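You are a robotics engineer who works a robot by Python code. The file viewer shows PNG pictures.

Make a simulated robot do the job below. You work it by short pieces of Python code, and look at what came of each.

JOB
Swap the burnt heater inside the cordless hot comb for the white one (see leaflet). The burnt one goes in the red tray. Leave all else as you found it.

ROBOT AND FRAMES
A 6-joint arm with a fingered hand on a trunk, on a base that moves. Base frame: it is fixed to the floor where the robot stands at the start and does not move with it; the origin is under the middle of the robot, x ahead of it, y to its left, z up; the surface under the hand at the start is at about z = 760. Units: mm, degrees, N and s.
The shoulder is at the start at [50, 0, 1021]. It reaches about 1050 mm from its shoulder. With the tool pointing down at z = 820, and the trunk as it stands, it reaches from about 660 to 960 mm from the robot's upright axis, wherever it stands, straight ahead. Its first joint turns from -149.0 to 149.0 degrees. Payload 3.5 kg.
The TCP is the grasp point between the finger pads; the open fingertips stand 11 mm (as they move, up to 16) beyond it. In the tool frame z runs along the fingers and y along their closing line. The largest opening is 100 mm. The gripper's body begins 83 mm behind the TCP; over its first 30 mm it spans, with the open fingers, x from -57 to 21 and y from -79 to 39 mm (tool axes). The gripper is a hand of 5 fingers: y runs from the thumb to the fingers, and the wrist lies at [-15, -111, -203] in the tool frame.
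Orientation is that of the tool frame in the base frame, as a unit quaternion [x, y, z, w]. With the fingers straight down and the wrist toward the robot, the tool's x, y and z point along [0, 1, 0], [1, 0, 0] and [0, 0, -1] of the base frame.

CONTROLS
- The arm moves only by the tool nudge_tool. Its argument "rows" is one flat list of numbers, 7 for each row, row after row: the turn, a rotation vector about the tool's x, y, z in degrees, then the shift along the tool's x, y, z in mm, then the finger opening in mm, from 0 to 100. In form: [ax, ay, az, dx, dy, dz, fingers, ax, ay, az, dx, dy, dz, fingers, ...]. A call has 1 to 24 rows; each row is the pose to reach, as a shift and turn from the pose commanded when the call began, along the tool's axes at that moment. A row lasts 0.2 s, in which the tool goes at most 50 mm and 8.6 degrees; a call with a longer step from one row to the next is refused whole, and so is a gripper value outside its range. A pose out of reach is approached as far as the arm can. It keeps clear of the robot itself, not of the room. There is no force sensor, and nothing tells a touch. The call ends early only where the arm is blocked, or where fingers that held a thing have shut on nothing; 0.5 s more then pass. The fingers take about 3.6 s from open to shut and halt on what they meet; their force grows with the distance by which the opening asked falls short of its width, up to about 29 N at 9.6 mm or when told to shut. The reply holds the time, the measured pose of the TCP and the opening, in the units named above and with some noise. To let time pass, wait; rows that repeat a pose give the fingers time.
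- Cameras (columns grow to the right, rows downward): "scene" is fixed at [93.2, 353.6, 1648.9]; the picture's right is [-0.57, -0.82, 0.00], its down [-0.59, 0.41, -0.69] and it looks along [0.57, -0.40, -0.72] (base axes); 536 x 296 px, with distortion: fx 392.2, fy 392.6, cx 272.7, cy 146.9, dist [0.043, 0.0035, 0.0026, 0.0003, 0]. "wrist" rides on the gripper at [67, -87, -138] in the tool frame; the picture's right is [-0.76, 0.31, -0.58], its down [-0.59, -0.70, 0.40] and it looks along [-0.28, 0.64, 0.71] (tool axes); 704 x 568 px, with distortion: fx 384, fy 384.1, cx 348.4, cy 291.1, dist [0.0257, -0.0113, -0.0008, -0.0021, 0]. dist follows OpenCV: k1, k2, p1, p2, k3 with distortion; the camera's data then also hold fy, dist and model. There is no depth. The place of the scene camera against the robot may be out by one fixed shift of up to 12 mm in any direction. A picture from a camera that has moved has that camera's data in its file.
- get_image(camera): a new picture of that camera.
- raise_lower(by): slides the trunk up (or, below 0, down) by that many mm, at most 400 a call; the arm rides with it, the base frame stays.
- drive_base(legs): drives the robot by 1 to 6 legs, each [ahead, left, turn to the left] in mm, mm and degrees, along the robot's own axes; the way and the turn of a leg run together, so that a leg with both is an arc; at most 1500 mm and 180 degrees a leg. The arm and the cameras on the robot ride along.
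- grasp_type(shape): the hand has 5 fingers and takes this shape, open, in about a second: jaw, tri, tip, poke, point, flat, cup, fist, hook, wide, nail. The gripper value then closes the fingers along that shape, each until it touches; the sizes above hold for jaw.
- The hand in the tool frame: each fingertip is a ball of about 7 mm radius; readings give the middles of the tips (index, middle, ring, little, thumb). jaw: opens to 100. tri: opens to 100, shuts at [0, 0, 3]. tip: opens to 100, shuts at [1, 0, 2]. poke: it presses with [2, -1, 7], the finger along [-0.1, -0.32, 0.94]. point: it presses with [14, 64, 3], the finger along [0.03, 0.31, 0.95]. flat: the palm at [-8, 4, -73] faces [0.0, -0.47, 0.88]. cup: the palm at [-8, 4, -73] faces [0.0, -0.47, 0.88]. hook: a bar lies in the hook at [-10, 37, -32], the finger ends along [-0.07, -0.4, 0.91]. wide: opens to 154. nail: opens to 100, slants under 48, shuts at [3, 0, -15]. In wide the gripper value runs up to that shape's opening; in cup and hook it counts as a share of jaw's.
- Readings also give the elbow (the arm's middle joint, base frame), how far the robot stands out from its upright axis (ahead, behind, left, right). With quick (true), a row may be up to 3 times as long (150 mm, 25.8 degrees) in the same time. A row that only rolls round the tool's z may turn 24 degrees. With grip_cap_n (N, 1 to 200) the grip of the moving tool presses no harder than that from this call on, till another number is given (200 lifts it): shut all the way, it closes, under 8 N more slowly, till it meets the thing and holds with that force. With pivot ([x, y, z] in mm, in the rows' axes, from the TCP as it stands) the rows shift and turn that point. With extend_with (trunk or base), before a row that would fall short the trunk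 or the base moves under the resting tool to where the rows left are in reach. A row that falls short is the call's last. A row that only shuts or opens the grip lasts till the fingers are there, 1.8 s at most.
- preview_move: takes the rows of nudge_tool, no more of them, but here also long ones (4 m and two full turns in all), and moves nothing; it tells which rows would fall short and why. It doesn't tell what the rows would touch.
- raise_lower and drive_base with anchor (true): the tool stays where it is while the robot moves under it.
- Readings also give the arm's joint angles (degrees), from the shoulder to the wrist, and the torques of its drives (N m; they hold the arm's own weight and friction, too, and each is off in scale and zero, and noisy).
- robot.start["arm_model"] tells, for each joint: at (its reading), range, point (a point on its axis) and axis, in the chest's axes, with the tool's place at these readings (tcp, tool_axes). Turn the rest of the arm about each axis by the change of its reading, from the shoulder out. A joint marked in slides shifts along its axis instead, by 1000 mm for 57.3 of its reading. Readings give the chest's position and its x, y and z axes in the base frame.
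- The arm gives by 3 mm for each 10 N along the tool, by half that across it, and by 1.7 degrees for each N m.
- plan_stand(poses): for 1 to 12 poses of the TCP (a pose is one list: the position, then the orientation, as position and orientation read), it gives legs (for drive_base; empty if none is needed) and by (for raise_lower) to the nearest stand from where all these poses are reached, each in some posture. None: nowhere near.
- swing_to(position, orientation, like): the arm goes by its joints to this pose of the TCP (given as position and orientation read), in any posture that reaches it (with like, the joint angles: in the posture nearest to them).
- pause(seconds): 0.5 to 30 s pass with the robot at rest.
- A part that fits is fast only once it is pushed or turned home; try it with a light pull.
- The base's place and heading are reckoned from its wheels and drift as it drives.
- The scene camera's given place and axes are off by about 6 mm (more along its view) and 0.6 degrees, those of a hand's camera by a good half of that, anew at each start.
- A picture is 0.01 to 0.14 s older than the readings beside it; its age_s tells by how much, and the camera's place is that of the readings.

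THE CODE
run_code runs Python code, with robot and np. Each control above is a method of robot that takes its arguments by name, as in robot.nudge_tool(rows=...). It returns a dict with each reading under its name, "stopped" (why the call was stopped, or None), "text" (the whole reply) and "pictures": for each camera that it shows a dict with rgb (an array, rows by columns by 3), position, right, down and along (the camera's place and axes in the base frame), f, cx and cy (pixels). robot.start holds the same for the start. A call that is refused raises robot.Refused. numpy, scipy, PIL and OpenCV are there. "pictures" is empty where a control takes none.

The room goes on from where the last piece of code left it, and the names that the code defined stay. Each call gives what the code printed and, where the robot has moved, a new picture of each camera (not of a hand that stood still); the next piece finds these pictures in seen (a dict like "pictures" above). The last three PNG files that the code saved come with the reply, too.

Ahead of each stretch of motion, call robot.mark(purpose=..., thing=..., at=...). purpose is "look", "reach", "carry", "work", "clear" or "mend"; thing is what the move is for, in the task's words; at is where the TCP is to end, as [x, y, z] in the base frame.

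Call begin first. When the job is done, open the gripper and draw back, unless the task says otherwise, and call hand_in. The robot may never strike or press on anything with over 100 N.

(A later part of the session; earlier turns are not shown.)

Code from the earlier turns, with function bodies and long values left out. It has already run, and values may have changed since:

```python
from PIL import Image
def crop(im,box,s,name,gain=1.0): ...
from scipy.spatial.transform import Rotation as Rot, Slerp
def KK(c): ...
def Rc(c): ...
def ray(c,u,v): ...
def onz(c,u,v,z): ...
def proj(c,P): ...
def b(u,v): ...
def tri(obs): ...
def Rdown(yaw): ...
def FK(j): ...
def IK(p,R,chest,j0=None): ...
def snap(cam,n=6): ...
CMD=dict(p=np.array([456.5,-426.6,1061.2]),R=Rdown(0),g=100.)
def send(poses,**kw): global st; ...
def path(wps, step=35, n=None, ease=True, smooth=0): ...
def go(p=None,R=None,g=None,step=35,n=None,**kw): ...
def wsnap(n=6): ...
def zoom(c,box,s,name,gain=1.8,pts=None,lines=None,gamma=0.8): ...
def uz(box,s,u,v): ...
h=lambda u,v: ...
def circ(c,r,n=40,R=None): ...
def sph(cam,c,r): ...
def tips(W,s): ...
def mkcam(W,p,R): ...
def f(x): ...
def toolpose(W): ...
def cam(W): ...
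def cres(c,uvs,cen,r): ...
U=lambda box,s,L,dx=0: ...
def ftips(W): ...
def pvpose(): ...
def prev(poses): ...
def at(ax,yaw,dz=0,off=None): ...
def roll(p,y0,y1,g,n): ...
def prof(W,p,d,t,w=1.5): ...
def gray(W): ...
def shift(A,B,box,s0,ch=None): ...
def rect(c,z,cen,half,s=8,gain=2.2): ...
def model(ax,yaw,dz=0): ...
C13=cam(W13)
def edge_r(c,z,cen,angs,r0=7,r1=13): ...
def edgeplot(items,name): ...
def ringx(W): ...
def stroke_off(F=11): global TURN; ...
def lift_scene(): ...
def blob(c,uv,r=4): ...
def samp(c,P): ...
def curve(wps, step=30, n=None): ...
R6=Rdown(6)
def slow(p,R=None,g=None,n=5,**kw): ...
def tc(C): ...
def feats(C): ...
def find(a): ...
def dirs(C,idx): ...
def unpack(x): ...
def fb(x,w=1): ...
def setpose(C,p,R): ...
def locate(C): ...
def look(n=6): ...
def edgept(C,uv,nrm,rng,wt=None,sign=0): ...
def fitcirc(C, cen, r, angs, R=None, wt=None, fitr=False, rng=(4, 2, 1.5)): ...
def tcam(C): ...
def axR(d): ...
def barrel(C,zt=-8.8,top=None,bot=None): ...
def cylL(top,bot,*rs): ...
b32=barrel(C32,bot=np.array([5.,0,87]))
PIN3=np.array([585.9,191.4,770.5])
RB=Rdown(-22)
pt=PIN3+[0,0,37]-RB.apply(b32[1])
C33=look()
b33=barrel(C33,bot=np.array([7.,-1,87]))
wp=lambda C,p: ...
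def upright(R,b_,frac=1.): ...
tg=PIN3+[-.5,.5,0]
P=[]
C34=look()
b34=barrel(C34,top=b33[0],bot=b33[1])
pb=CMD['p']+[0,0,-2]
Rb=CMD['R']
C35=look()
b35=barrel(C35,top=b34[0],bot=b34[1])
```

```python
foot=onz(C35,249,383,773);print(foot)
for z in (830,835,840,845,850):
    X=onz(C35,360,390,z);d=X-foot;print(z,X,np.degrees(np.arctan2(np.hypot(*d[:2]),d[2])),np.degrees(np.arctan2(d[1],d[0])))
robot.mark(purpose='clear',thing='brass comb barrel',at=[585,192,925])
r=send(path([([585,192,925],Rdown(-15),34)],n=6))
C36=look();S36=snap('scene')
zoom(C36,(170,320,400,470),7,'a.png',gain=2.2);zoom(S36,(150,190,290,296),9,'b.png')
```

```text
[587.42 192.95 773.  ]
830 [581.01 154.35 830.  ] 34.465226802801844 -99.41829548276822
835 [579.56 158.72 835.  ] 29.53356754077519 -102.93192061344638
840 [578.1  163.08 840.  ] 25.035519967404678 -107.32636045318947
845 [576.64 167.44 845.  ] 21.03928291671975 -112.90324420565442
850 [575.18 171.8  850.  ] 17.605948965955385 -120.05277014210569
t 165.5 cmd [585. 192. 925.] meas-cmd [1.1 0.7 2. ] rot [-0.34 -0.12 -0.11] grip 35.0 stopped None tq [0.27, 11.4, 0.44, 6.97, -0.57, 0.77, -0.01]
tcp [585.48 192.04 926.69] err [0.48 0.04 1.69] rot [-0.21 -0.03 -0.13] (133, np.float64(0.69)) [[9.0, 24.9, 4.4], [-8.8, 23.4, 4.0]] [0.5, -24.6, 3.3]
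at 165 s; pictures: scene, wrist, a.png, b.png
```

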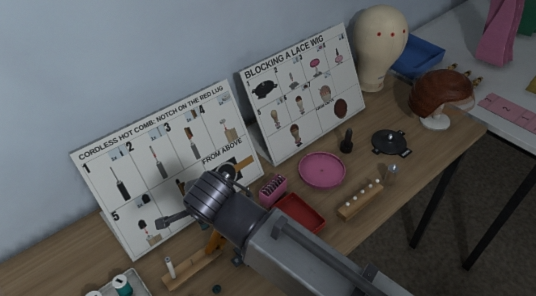

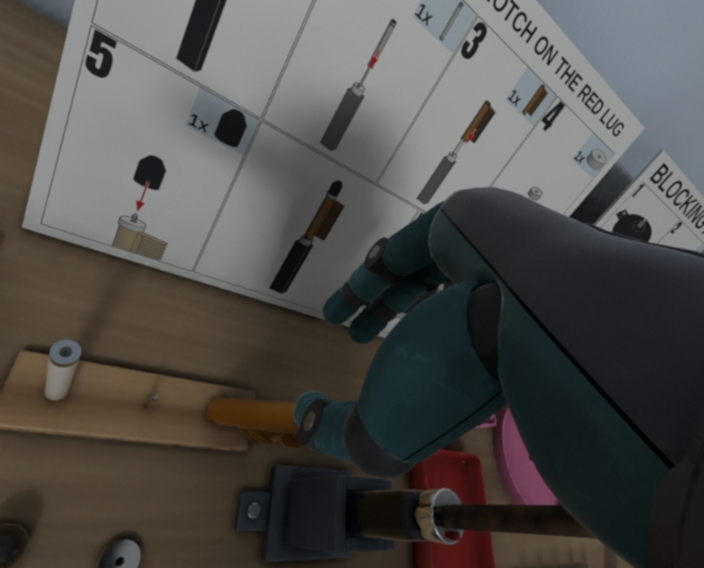

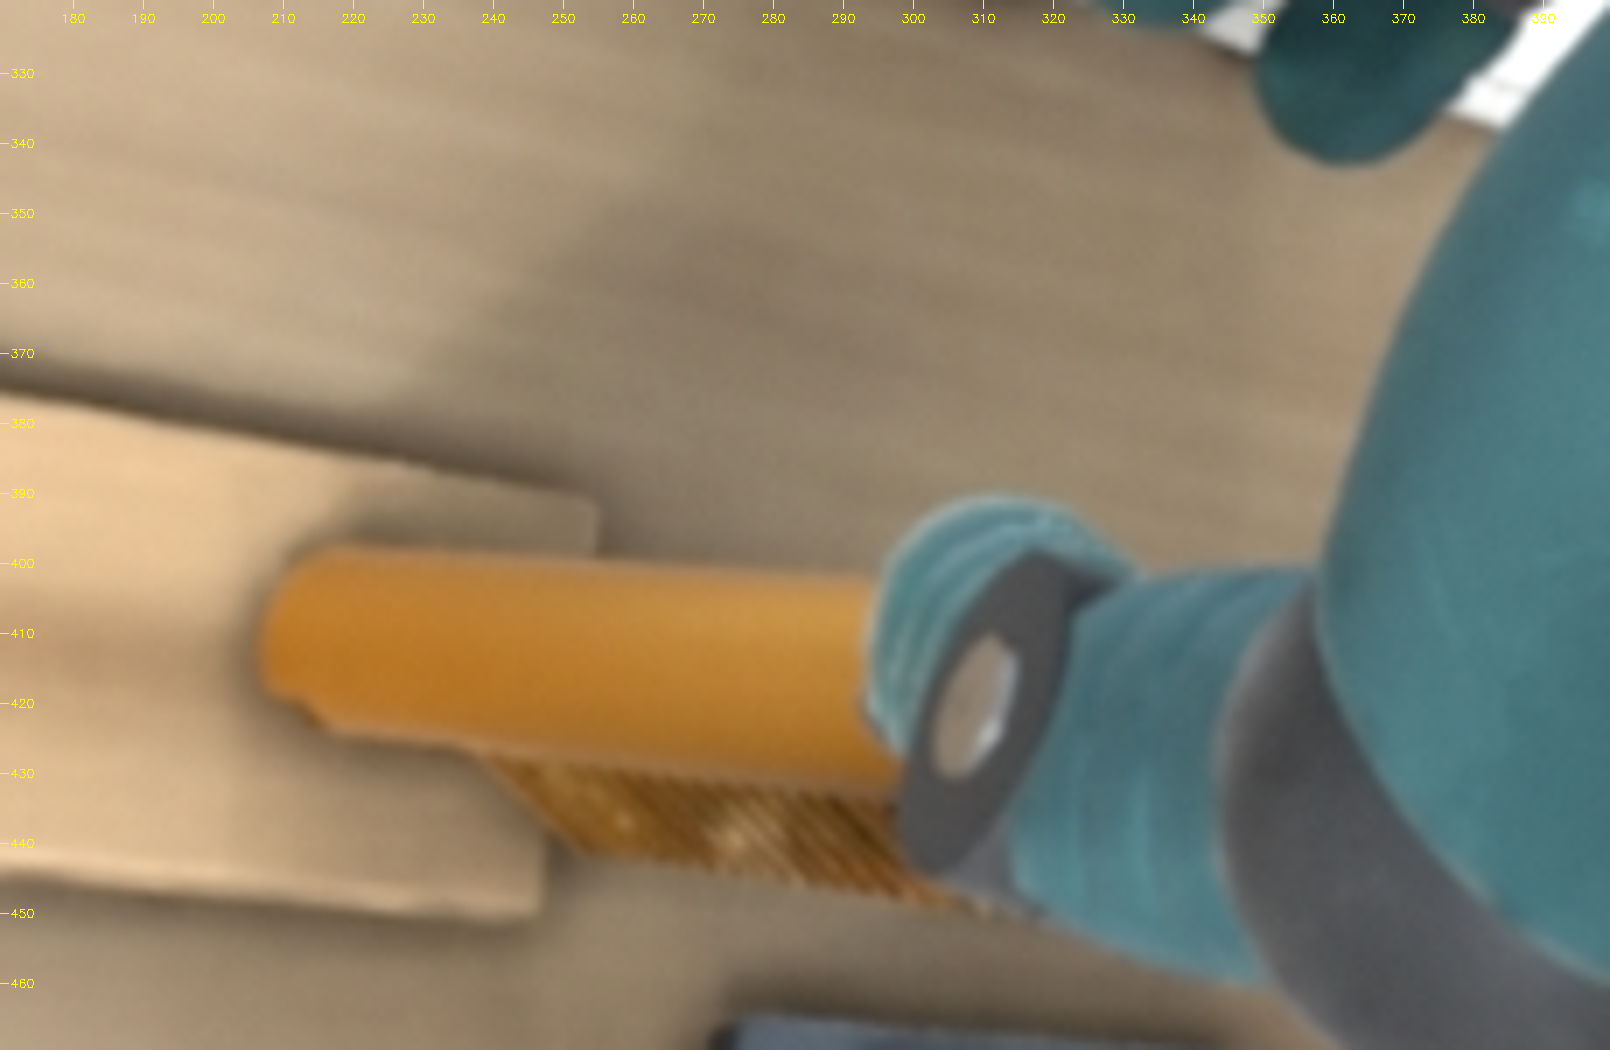

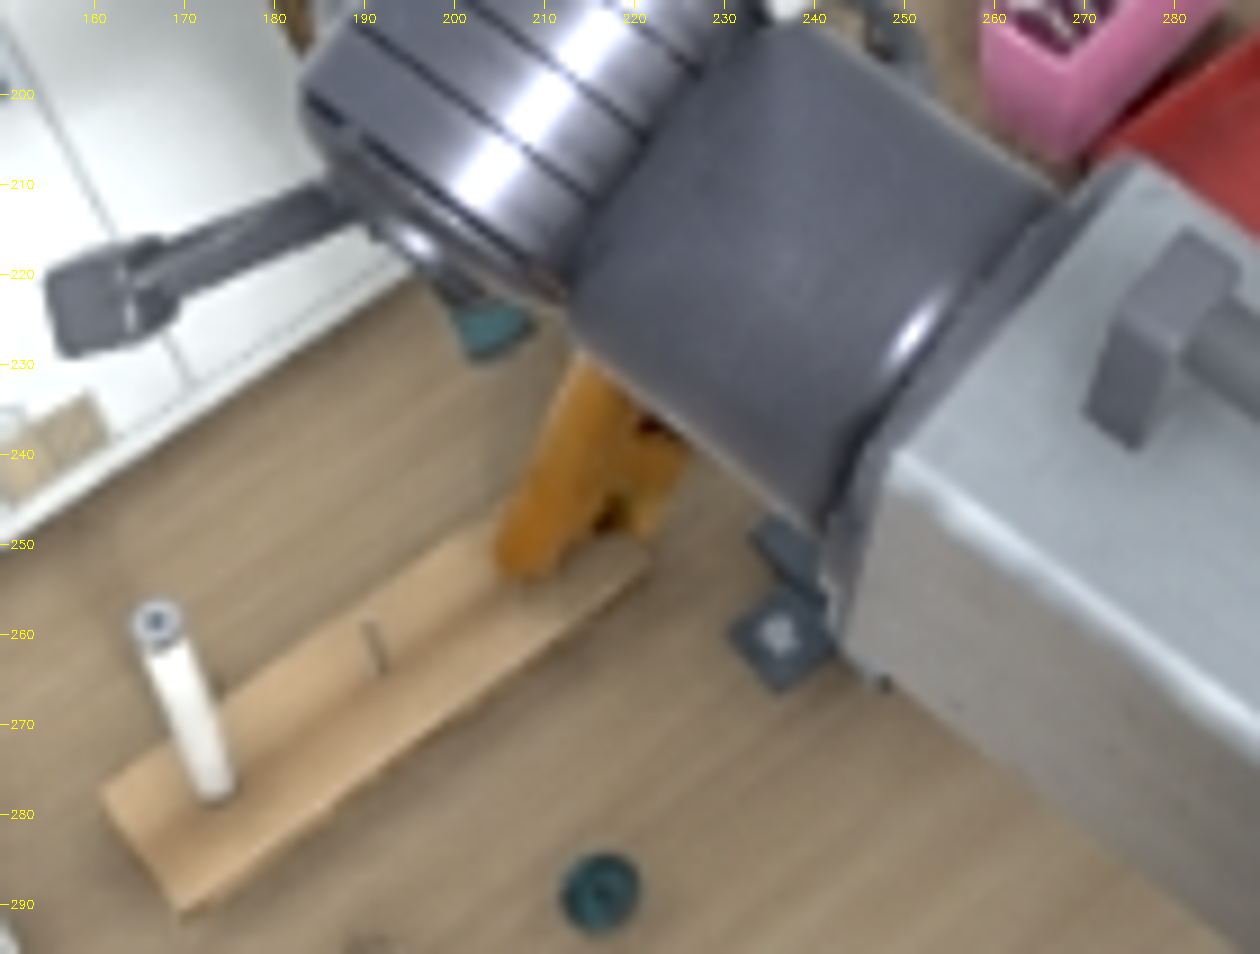

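```python
robot.mark(purpose='reach',thing='burnt heater',at=[533.5,100.3,986])
r=send(curve([([582,188,1030],Rdown(-10),32),([545,118,1054],Rdown(4),28),([533.5,100.5,1040],R6,26),([533.5,100.5,998],R6,26)],step=20)+[(np.array([533.5,100.5,z]),R6,26) for z in(992,988,986.3,985.7)]))
C37=look()
L=[circ([534.5,100.,z],r) for z,r in((904.5,12.5),(993,5.3),(1012,2))]
Image.fromarray(np.hstack([zoom(C37,(300,300,390,400),10,None,lines=L),zoom(C37,(300,300,390,400),10,None,gain=2)])).save('a.png')
zoom(C37,(120,240,300,440),6,'b.png')
```

```text
Traceback (most recent call last):
  File "code58", line 3
    r=send(curve([([582,188,1030],Rdown(-10),32),([545,118,1054],Rdown(4),28),([533.5,100.5,1040],R6,26),([533.5,100.5,998],R6,26)],step=20)+[(np.array([533.5,100.5,z]),R6,26) for z in(992,988,986.3,985.7)]))
                                                                                                                                                                                                               ^
SyntaxError: unmatched ')'
at 165 s; pictures: none, as the robot has not moved
```

```python
robot.mark(purpose='reach',thing='burnt heater',at=[533.5,100.3,986])
P=curve([([582,188,1030],Rdown(-10),32),([545,118,1054],Rdown(4),28),([533.5,100.5,1040],R6,26),([533.5,100.5,998],R6,26)],step=20)
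P+=[(np.array([533.5,100.5,z]),R6,26) for z in(992,988,986.3,985.7)]
r=send(P)
C37=look()
L=[circ([534.5,100.,z],r) for z,r in((904.5,12.5),(993,5.3),(1012,2))]
Image.fromarray(np.hstack([zoom(C37,(300,300,390,400),10,None,lines=L),zoom(C37,(300,300,390,400),10,None,gain=2)])).save('a.png')
zoom(C37,(120,240,300,440),6,'b.png')
```

```text
t 168.9 cmd [533.5 100.5 985.7] meas-cmd [-1.2 -0.9 -0.5] rot [-0.08 -0.09  0.16] grip 27.3 stopped None tq [0.05, 10.11, 0.13, 11.52, 0.11, 1.24, -0.03]
tcp [532.31 100.09 986.29] err [-1.19 -0.41  0.59] rot [ 0.05 -0.1   0.05] (271, np.float64(0.16)) [[9.0, 19.9, 4.1], [-9.0, 20.0, 3.3]] [0.4, -21.6, 2.8]
at 169 s; pictures: scene, wrist, a.png, b.png
```

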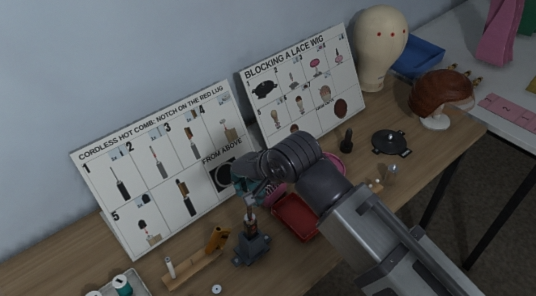

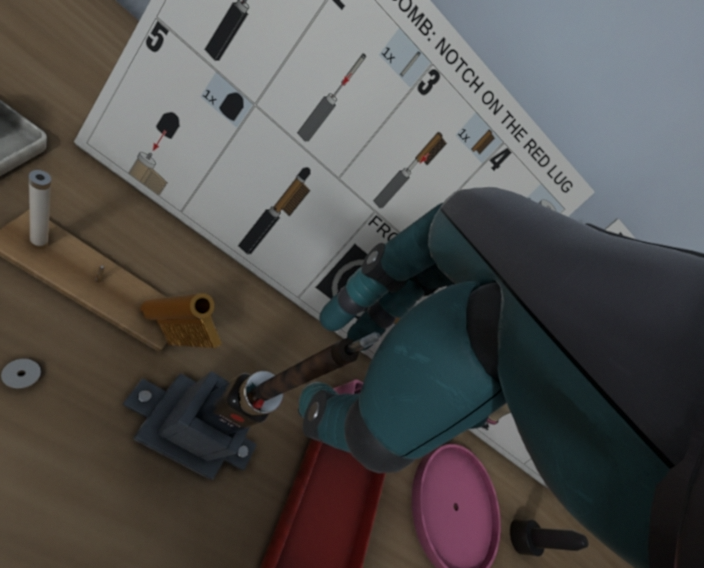

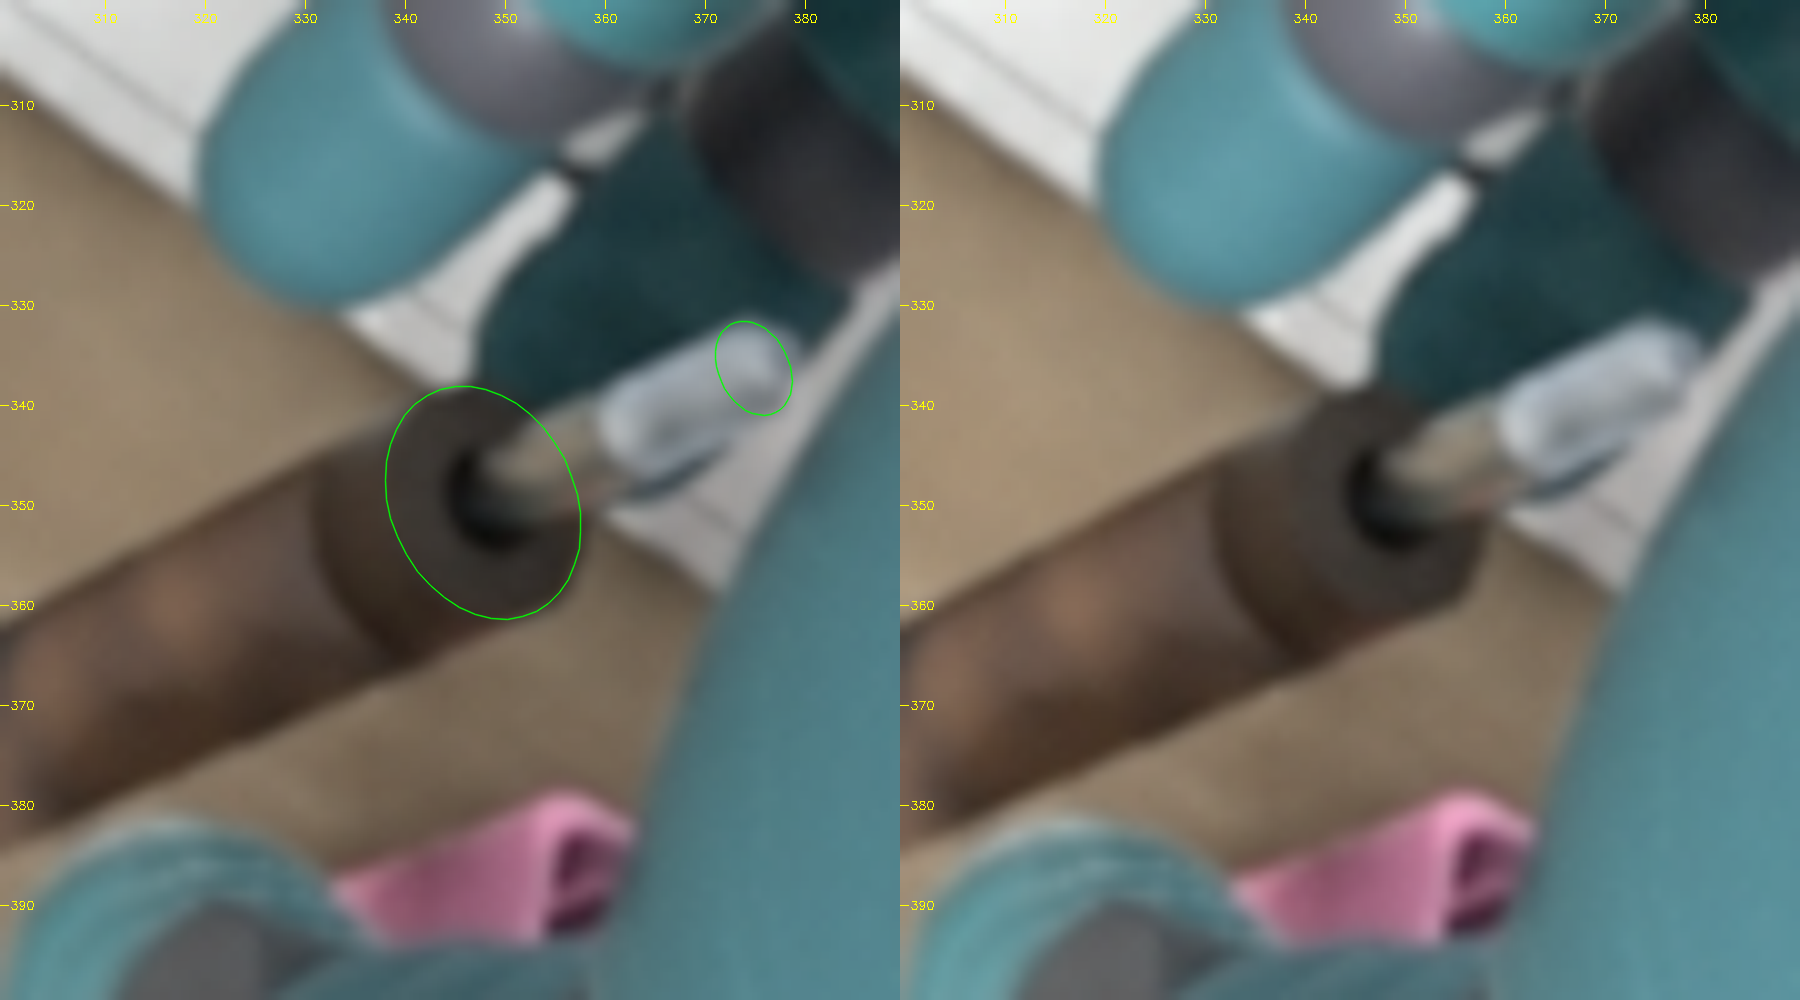

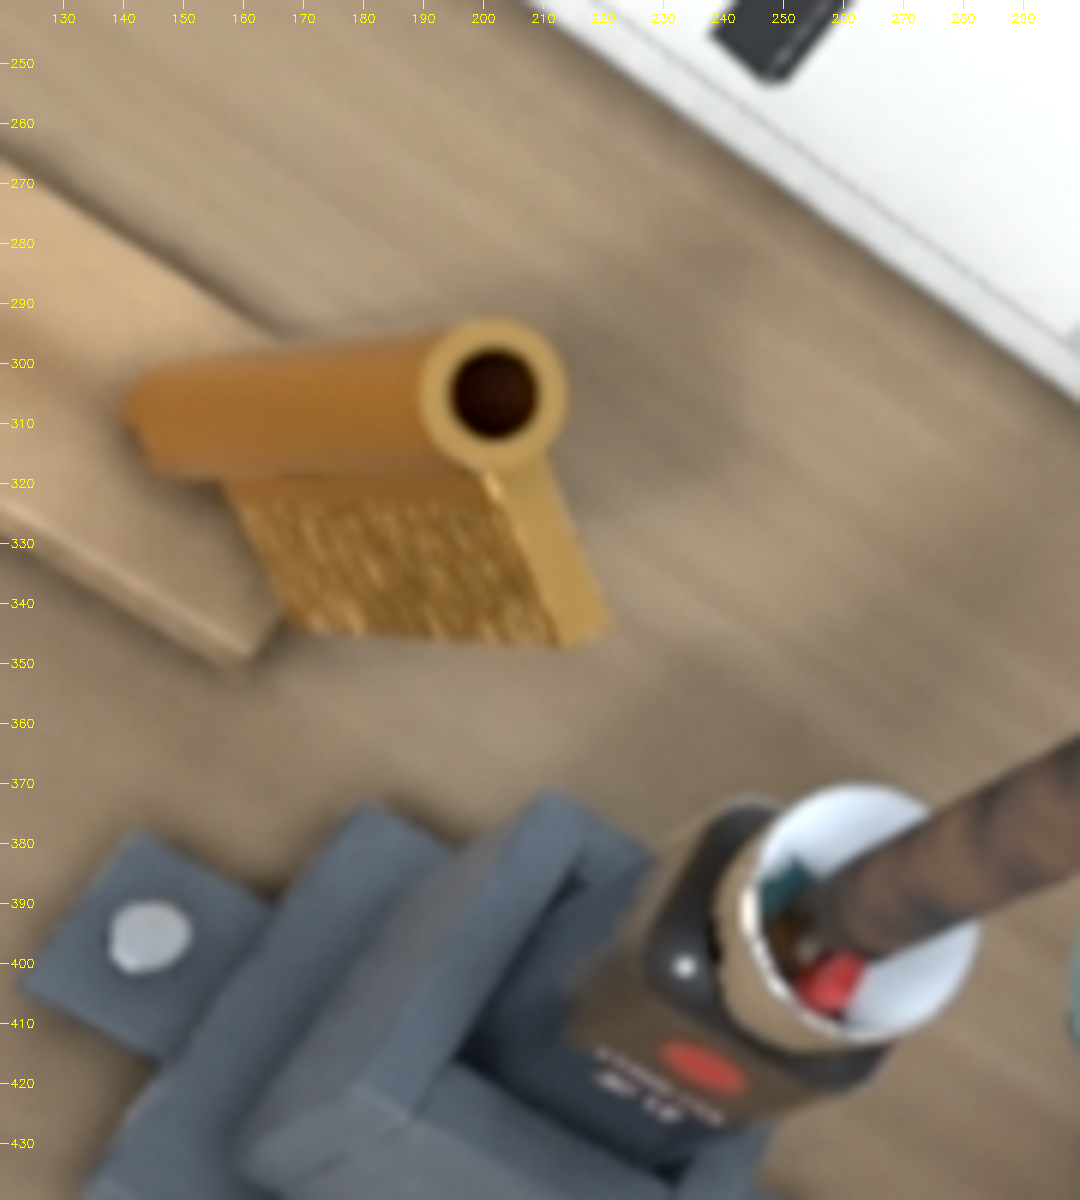

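```python
r=send([(CMD['p'],R6,0)],grip_cap_n=5)
C38=look()
Image.fromarray(np.hstack([zoom(c,(300,300,390,400),10,None,gain=2) for c in(C37,C38)])).save('a.png')
```

```text
t 171.6 cmd [533.5 100.5 985.7] meas-cmd [-0.9 -0.9 -0.4] rot [-0.08 -0.09  0.16] grip 8.0 stopped None tq [0.32, 10.45, -0.93, 11.38, 0.09, 1.15, 0.08]
tcp [532.61 100.1  986.33] err [-0.89 -0.4   0.63] rot [ 0.05 -0.11  0.06] (275, np.float64(0.16)) [[7.9, 8.0, 1.8], [-8.7, 8.3, 2.8]] [1.0, -10.1, 3.2]
at 172 s; pictures: scene, wrist, a.png
```

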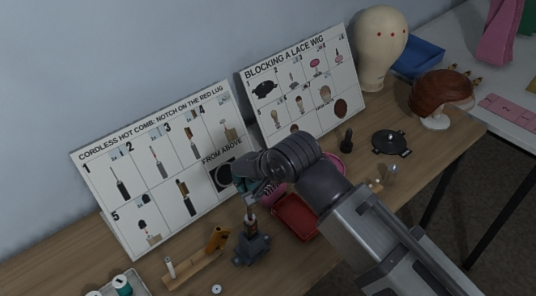

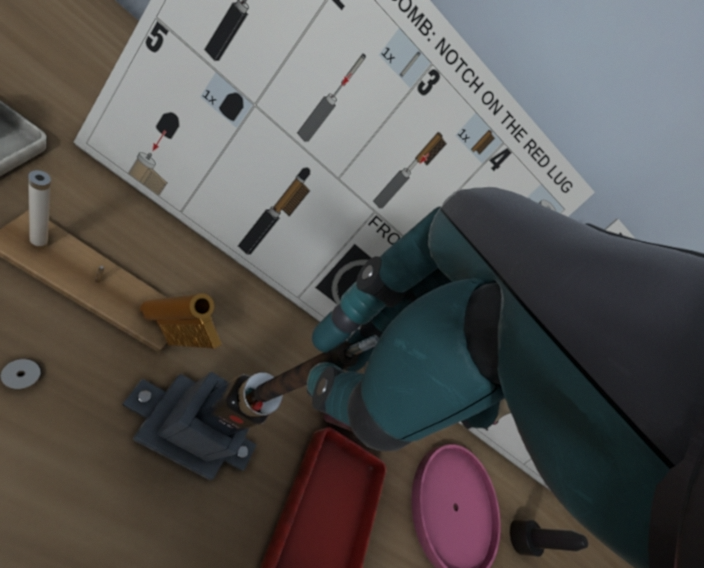

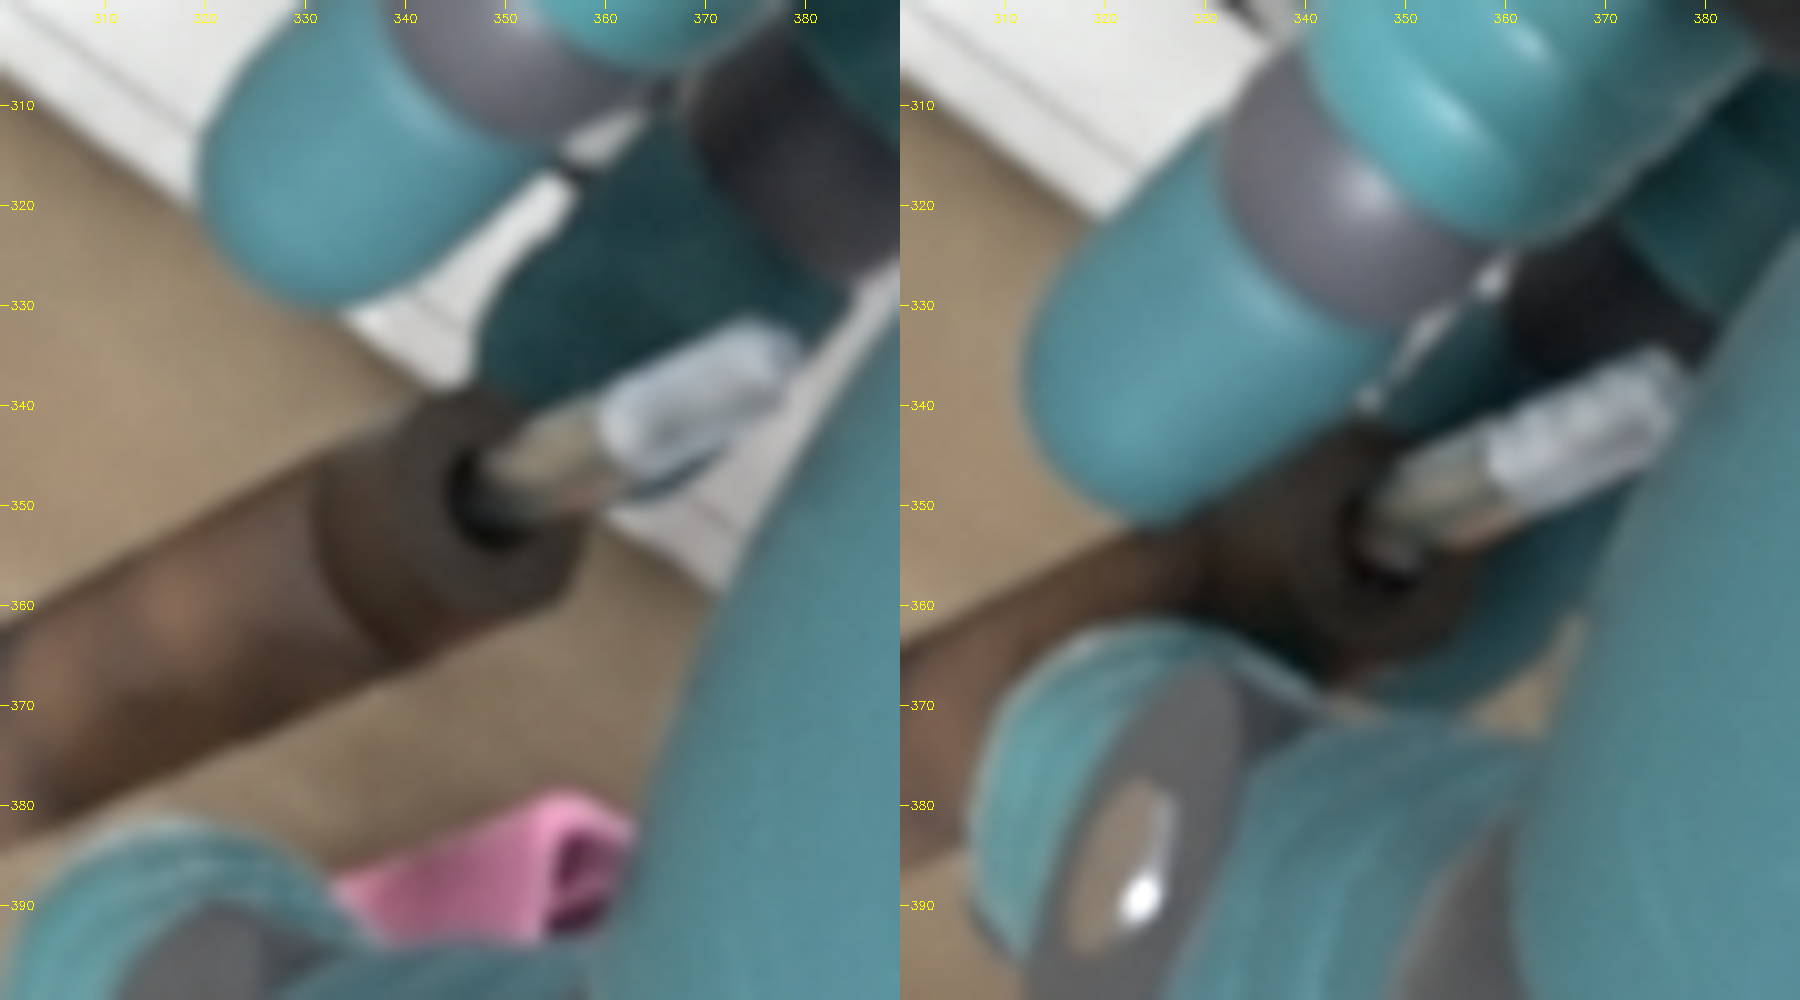

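```python
robot.mark(purpose='carry',thing='burnt heater (slide off the rod)',at=[534.3,100.3,1106])
r=send([(np.array([534.3,100.3,z]),R6,0) for z in(987,990,996,1004,1012)])
lf=lift_scene();print(lf)
if abs(lf[1])<3:
    r=send(path([([534.3,100.3,1106],R6,0)],n=10))
C39=look();S39=snap('scene')
zoom(C39,(170,320,390,460),7,'a.png',gain=2)
Image.fromarray(np.hstack([rect(c,783,(545,-45),90,4) for c in (C39,C13)])).save('b.png')
```

```text
t 173.1 cmd [ 534.3  100.3 1012. ] meas-cmd [-0.1 -0.4  0.9] rot [-0.08 -0.09  0.16] grip 7.4 stopped None tq [-0.24, 9.81, -1.09, 12.27, 0.04, 1.14, 0.09]
(array([ 0.41, -0.23]), np.float64(0.9107592183179358))
t 175.5 cmd [ 534.3  100.3 1106. ] meas-cmd [-0.4 -1.   2. ] rot [-0.08 -0.09  0.16] grip 7.4 stopped None tq [-0.22, 10.22, 0.13, 17.04, 0.22, 1.12, -0.07]
tcp [ 533.65   98.94 1107.8 ] err [-0.65 -1.36  1.8 ] rot [ 0.05 -0.08  0.06] (283, np.float64(0.17)) [[8.4, 6.7, 1.7], [-9.3, 6.8, 4.0]] [0.3, -9.5, 2.3]
at 176 s; pictures: scene, wrist, a.png, b.png
```

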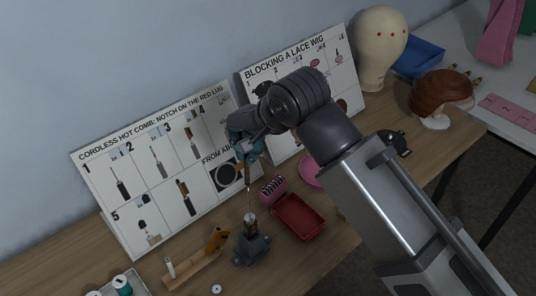

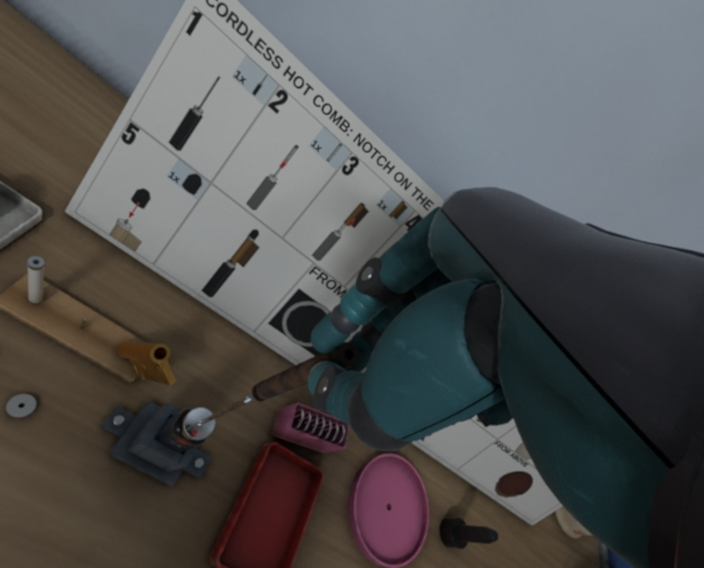

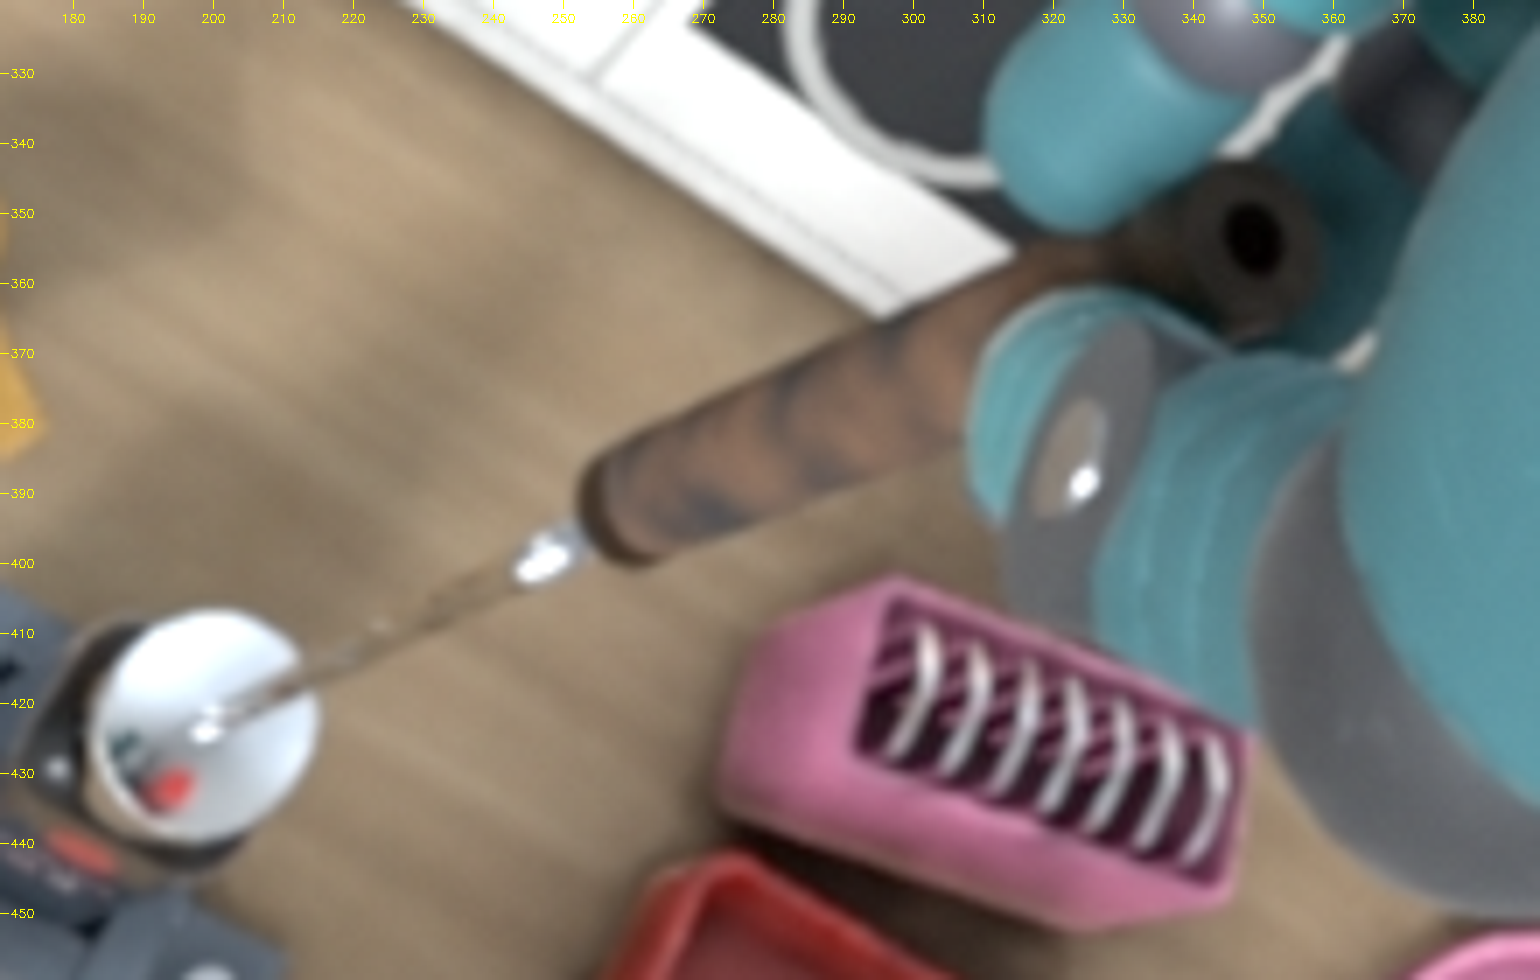

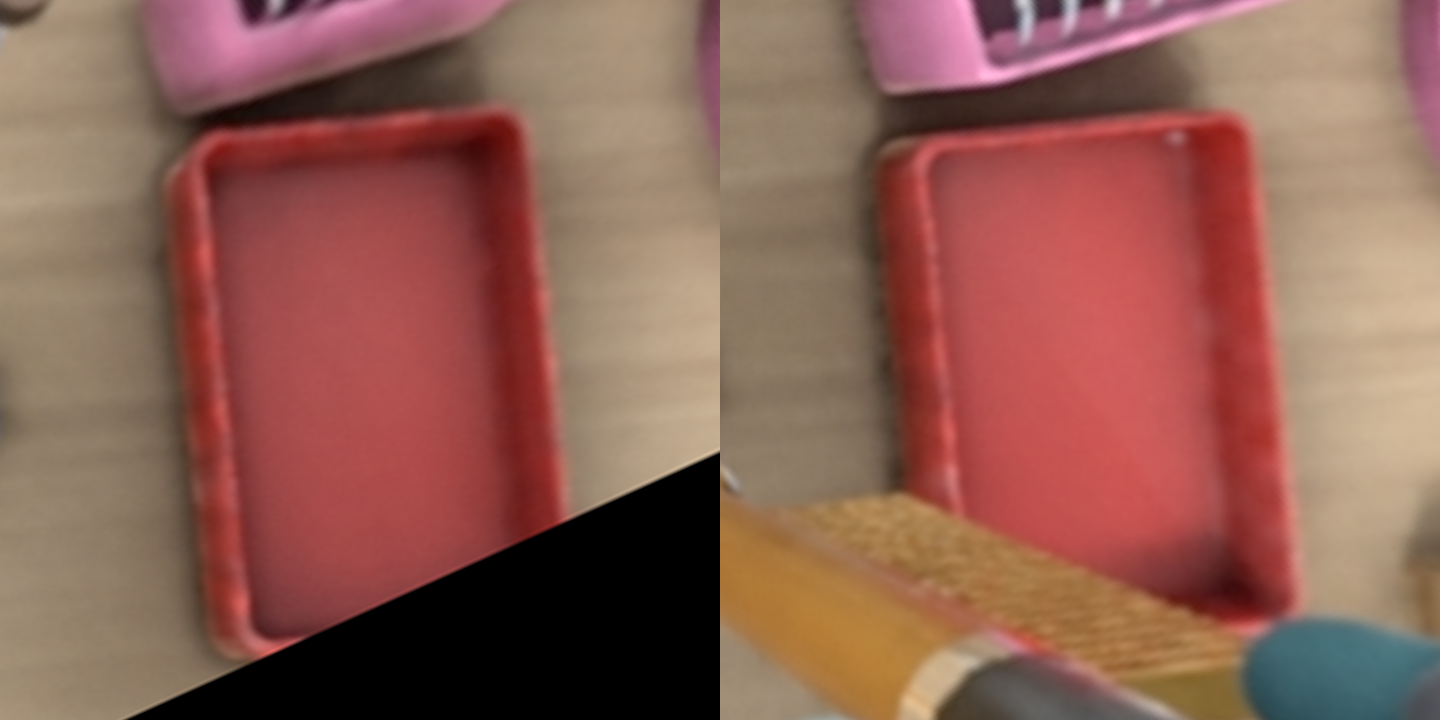

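```python
TRAY=np.array([541,-51,764.]);Rt=Rot.from_euler('z',5.5,degrees=True)
dl=Rt.apply([-.85,.527,0]);footp=TRAY-37*dl
RH=Rot.from_rotvec(np.cross([0,0,1],dl)*np.radians(27))*Rdown(48)
def arc(th,dz=0):
    a=np.radians(th);A=footp+[0,0,5.3*np.sin(a)+dz]+79*(dl*np.sin(a)+np.array([0,0,np.cos(a)]));return (A-RH.apply([0,0,3]),RH,0)
print(prev([([534,20,1100],Rdown(20),0),arc(27,60),arc(27),arc(50),arc(78)]))
print(arc(27)[0],arc(78)[0],arc(78)[0]+RH.apply([[-15,-111,-203],[67,-87,-138],[0,-40,-12],[24,0,-30]]))
robot.mark(purpose='carry',thing='burnt heater (into the red tray)',at=list(arc(78)[0]))
Rm=Slerp([0,1],Rot.concatenate([R6,RH]))
P=curve([([534,30,1100],Rm(.2),0),([536,-40,1010],Rm(.55),0),arc(27,10)],step=22)+[arc(27,4),arc(27,1)]
t_=prev(P);print(t_)
if t_.startswith('every'):
    r=send(P);C40=look()
    zoom(C40,(130,250,400,500),5,'a.png',gain=2,pts=[footp,footp+88*dl])
```

```text
would fall short: row 5 (row 5: joint 3 at its end (1 is at the shoulder); short by 25.0 mm and 0.0 degrees; the last pose is in reach with the trunk moved by 100.0 mm; with extend_with the robot looks for a place from which the rows are in reach)
fingertips at the last pose, as now bent (base frame): [[504.0, -22.0, 784.0], [516.0, -34.0, 790.0], [485.0, -51.0, 844.0], [490.0, -53.0, 854.0], [499.0, -41.0, 785.0]]
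[540.8  -50.9  839.47] [503.67 -32.55 788.28] [[359.44 -84.99 962.07]
 [348.1  -28.86 871.26]
 [473.08 -60.39 794.06]
 [475.88 -11.57 804.52]]
every row is in reach
fingertips at the last pose, as now bent (base frame): [[541.0, -40.0, 836.0], [553.0, -52.0, 842.0], [522.0, -69.0, 896.0], [527.0, -72.0, 906.0], [536.0, -59.0, 837.0]]
t 179.6 cmd [540.8  -50.9  840.47] meas-cmd [ 0.8  -2.7   1.23] rot [ 0.14 -0.    0.2 ] grip 3.4 stopped None tq [-0.57, 9.79, 0.03, -0.72, 0.72, 1.04, 0.03]
tcp [543.09 -51.32 843.5 ] err [ 2.3  -0.42  3.03] rot [0.17 0.05 0.12] (151, np.float64(0.8)) [[8.0, 6.3, 2.3], [-9.3, 6.8, 4.0]] [-1.3, -10.6, 3.0]
at 180 s; pictures: scene, wrist, a.png
```

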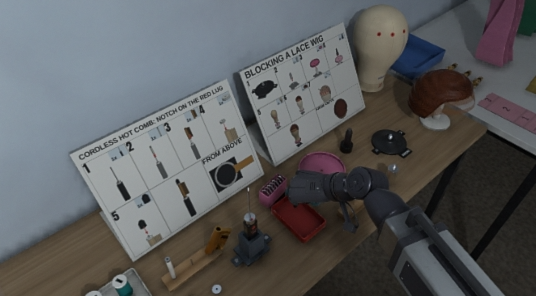

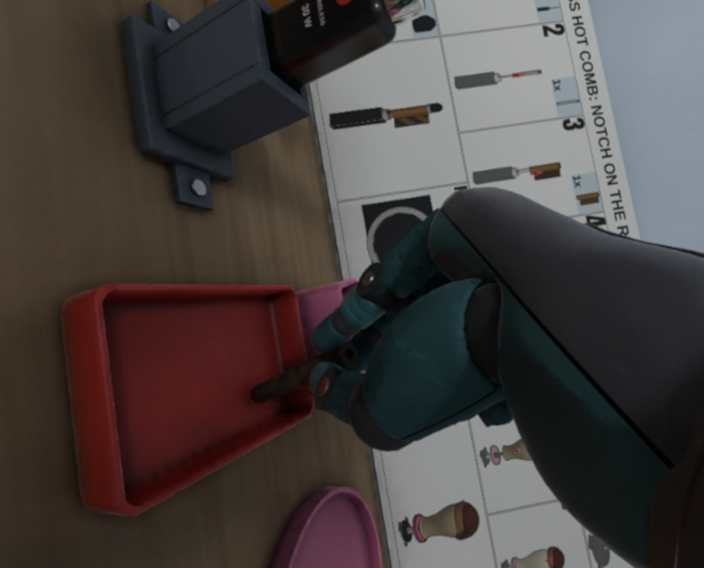

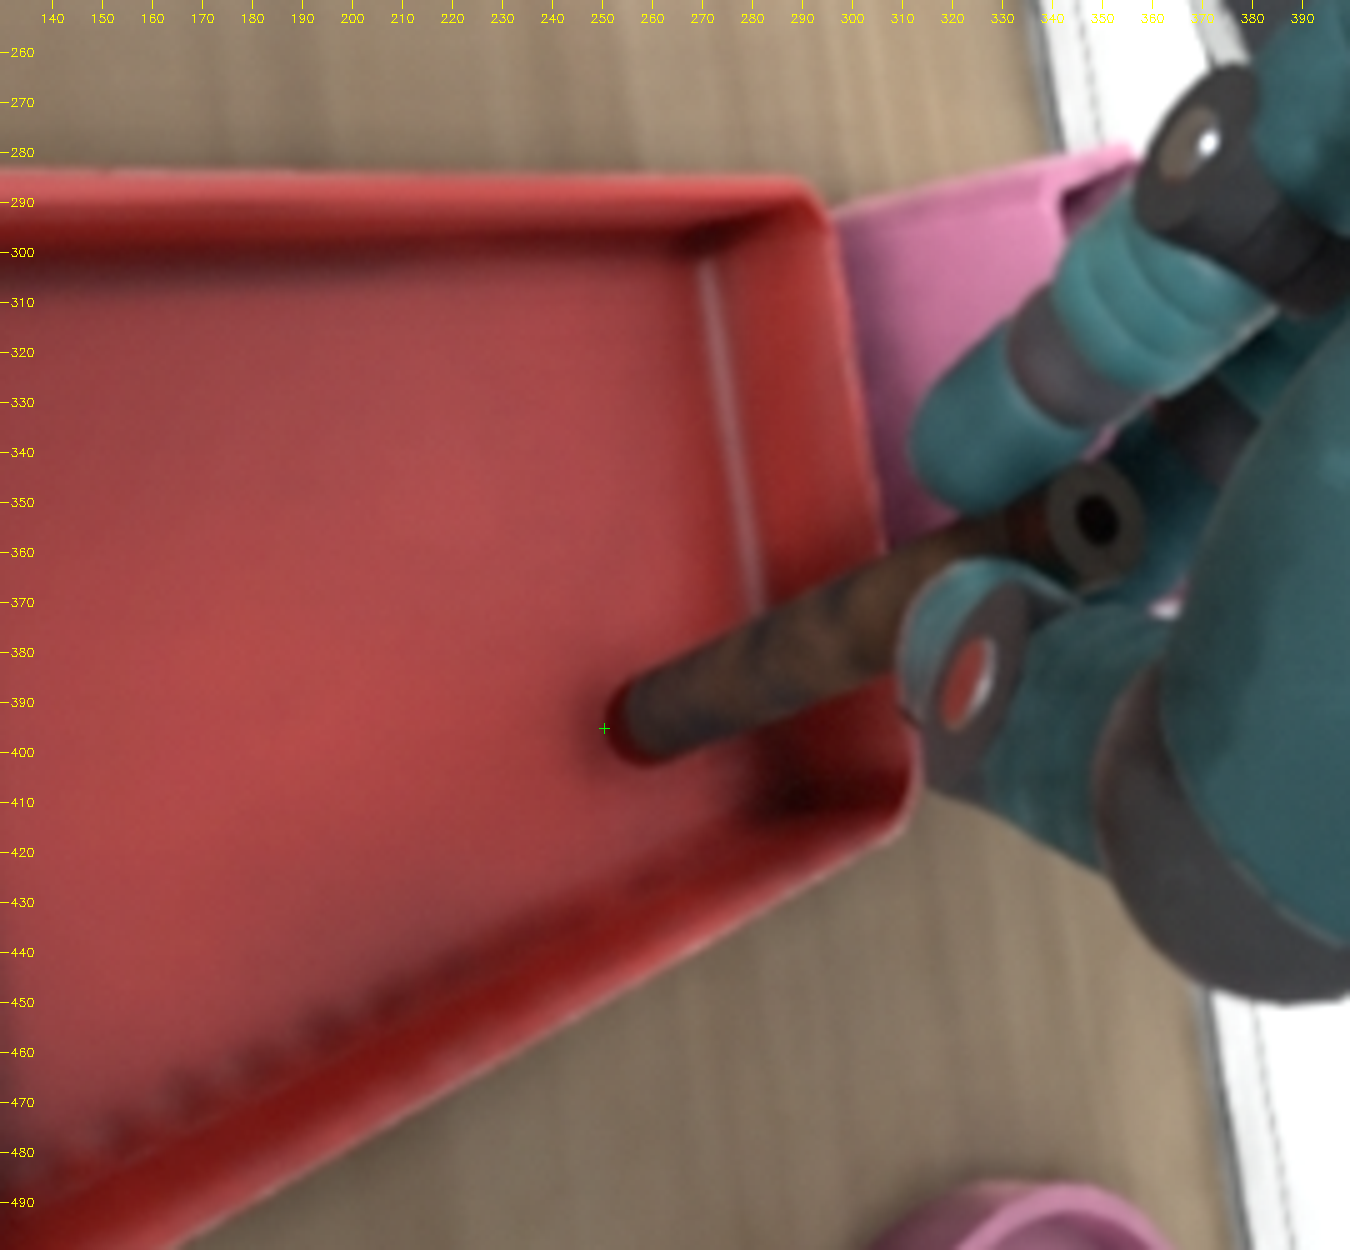

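```python
def arc2(th,tilt):
    R=Rot.from_rotvec(np.cross([0,0,1],dl)*np.radians(tilt))*Rdown(48)
    a=np.radians(th);A=footp+[0,0,5.3*np.sin(a)]+79*(dl*np.sin(a)+np.array([0,0,np.cos(a)]));return (A-R.apply([0,0,3]),R,0)
P=[arc2(th,tl) for th,tl in zip((28,32,38,45,52,59,66,72,76,79),(27,26.5,25.5,24,22.5,21,19.5,18,17,16.5))]
t_=prev(P);print(t_)
if t_.startswith('every'):
    r=send(P,grip_cap_n=3);C41=look()
    zoom(C41,(200,230,500,500),5,'a.png',gain=2,pts=[footp,footp+88*dl])
```

```text
every row is in reach
fingertips at the last pose, as now bent (base frame): [[504.0, -23.0, 784.0], [516.0, -34.0, 787.0], [495.0, -55.0, 843.0], [501.0, -59.0, 853.0], [499.0, -41.0, 784.0]]
t 182.0 cmd [503.88 -32.66 787.15] meas-cmd [ 0.52 -0.34  9.15] rot [ 0.6  -0.49 -0.07] grip 4.7 stopped None tq [1.05, 0.76, -0.47, -3.86, -2.35, -2.53, -0.04]
tcp [505.92 -31.37 797.13] err [2.04 1.29 9.97] rot [ 0.52 -0.43 -0.2 ] (111, np.float64(0.83)) [[8.0, 6.3, 2.3], [-9.3, 6.8, 4.0]] [-0.9, -13.1, 3.5]
at 182 s; pictures: scene, wrist, a.png
```

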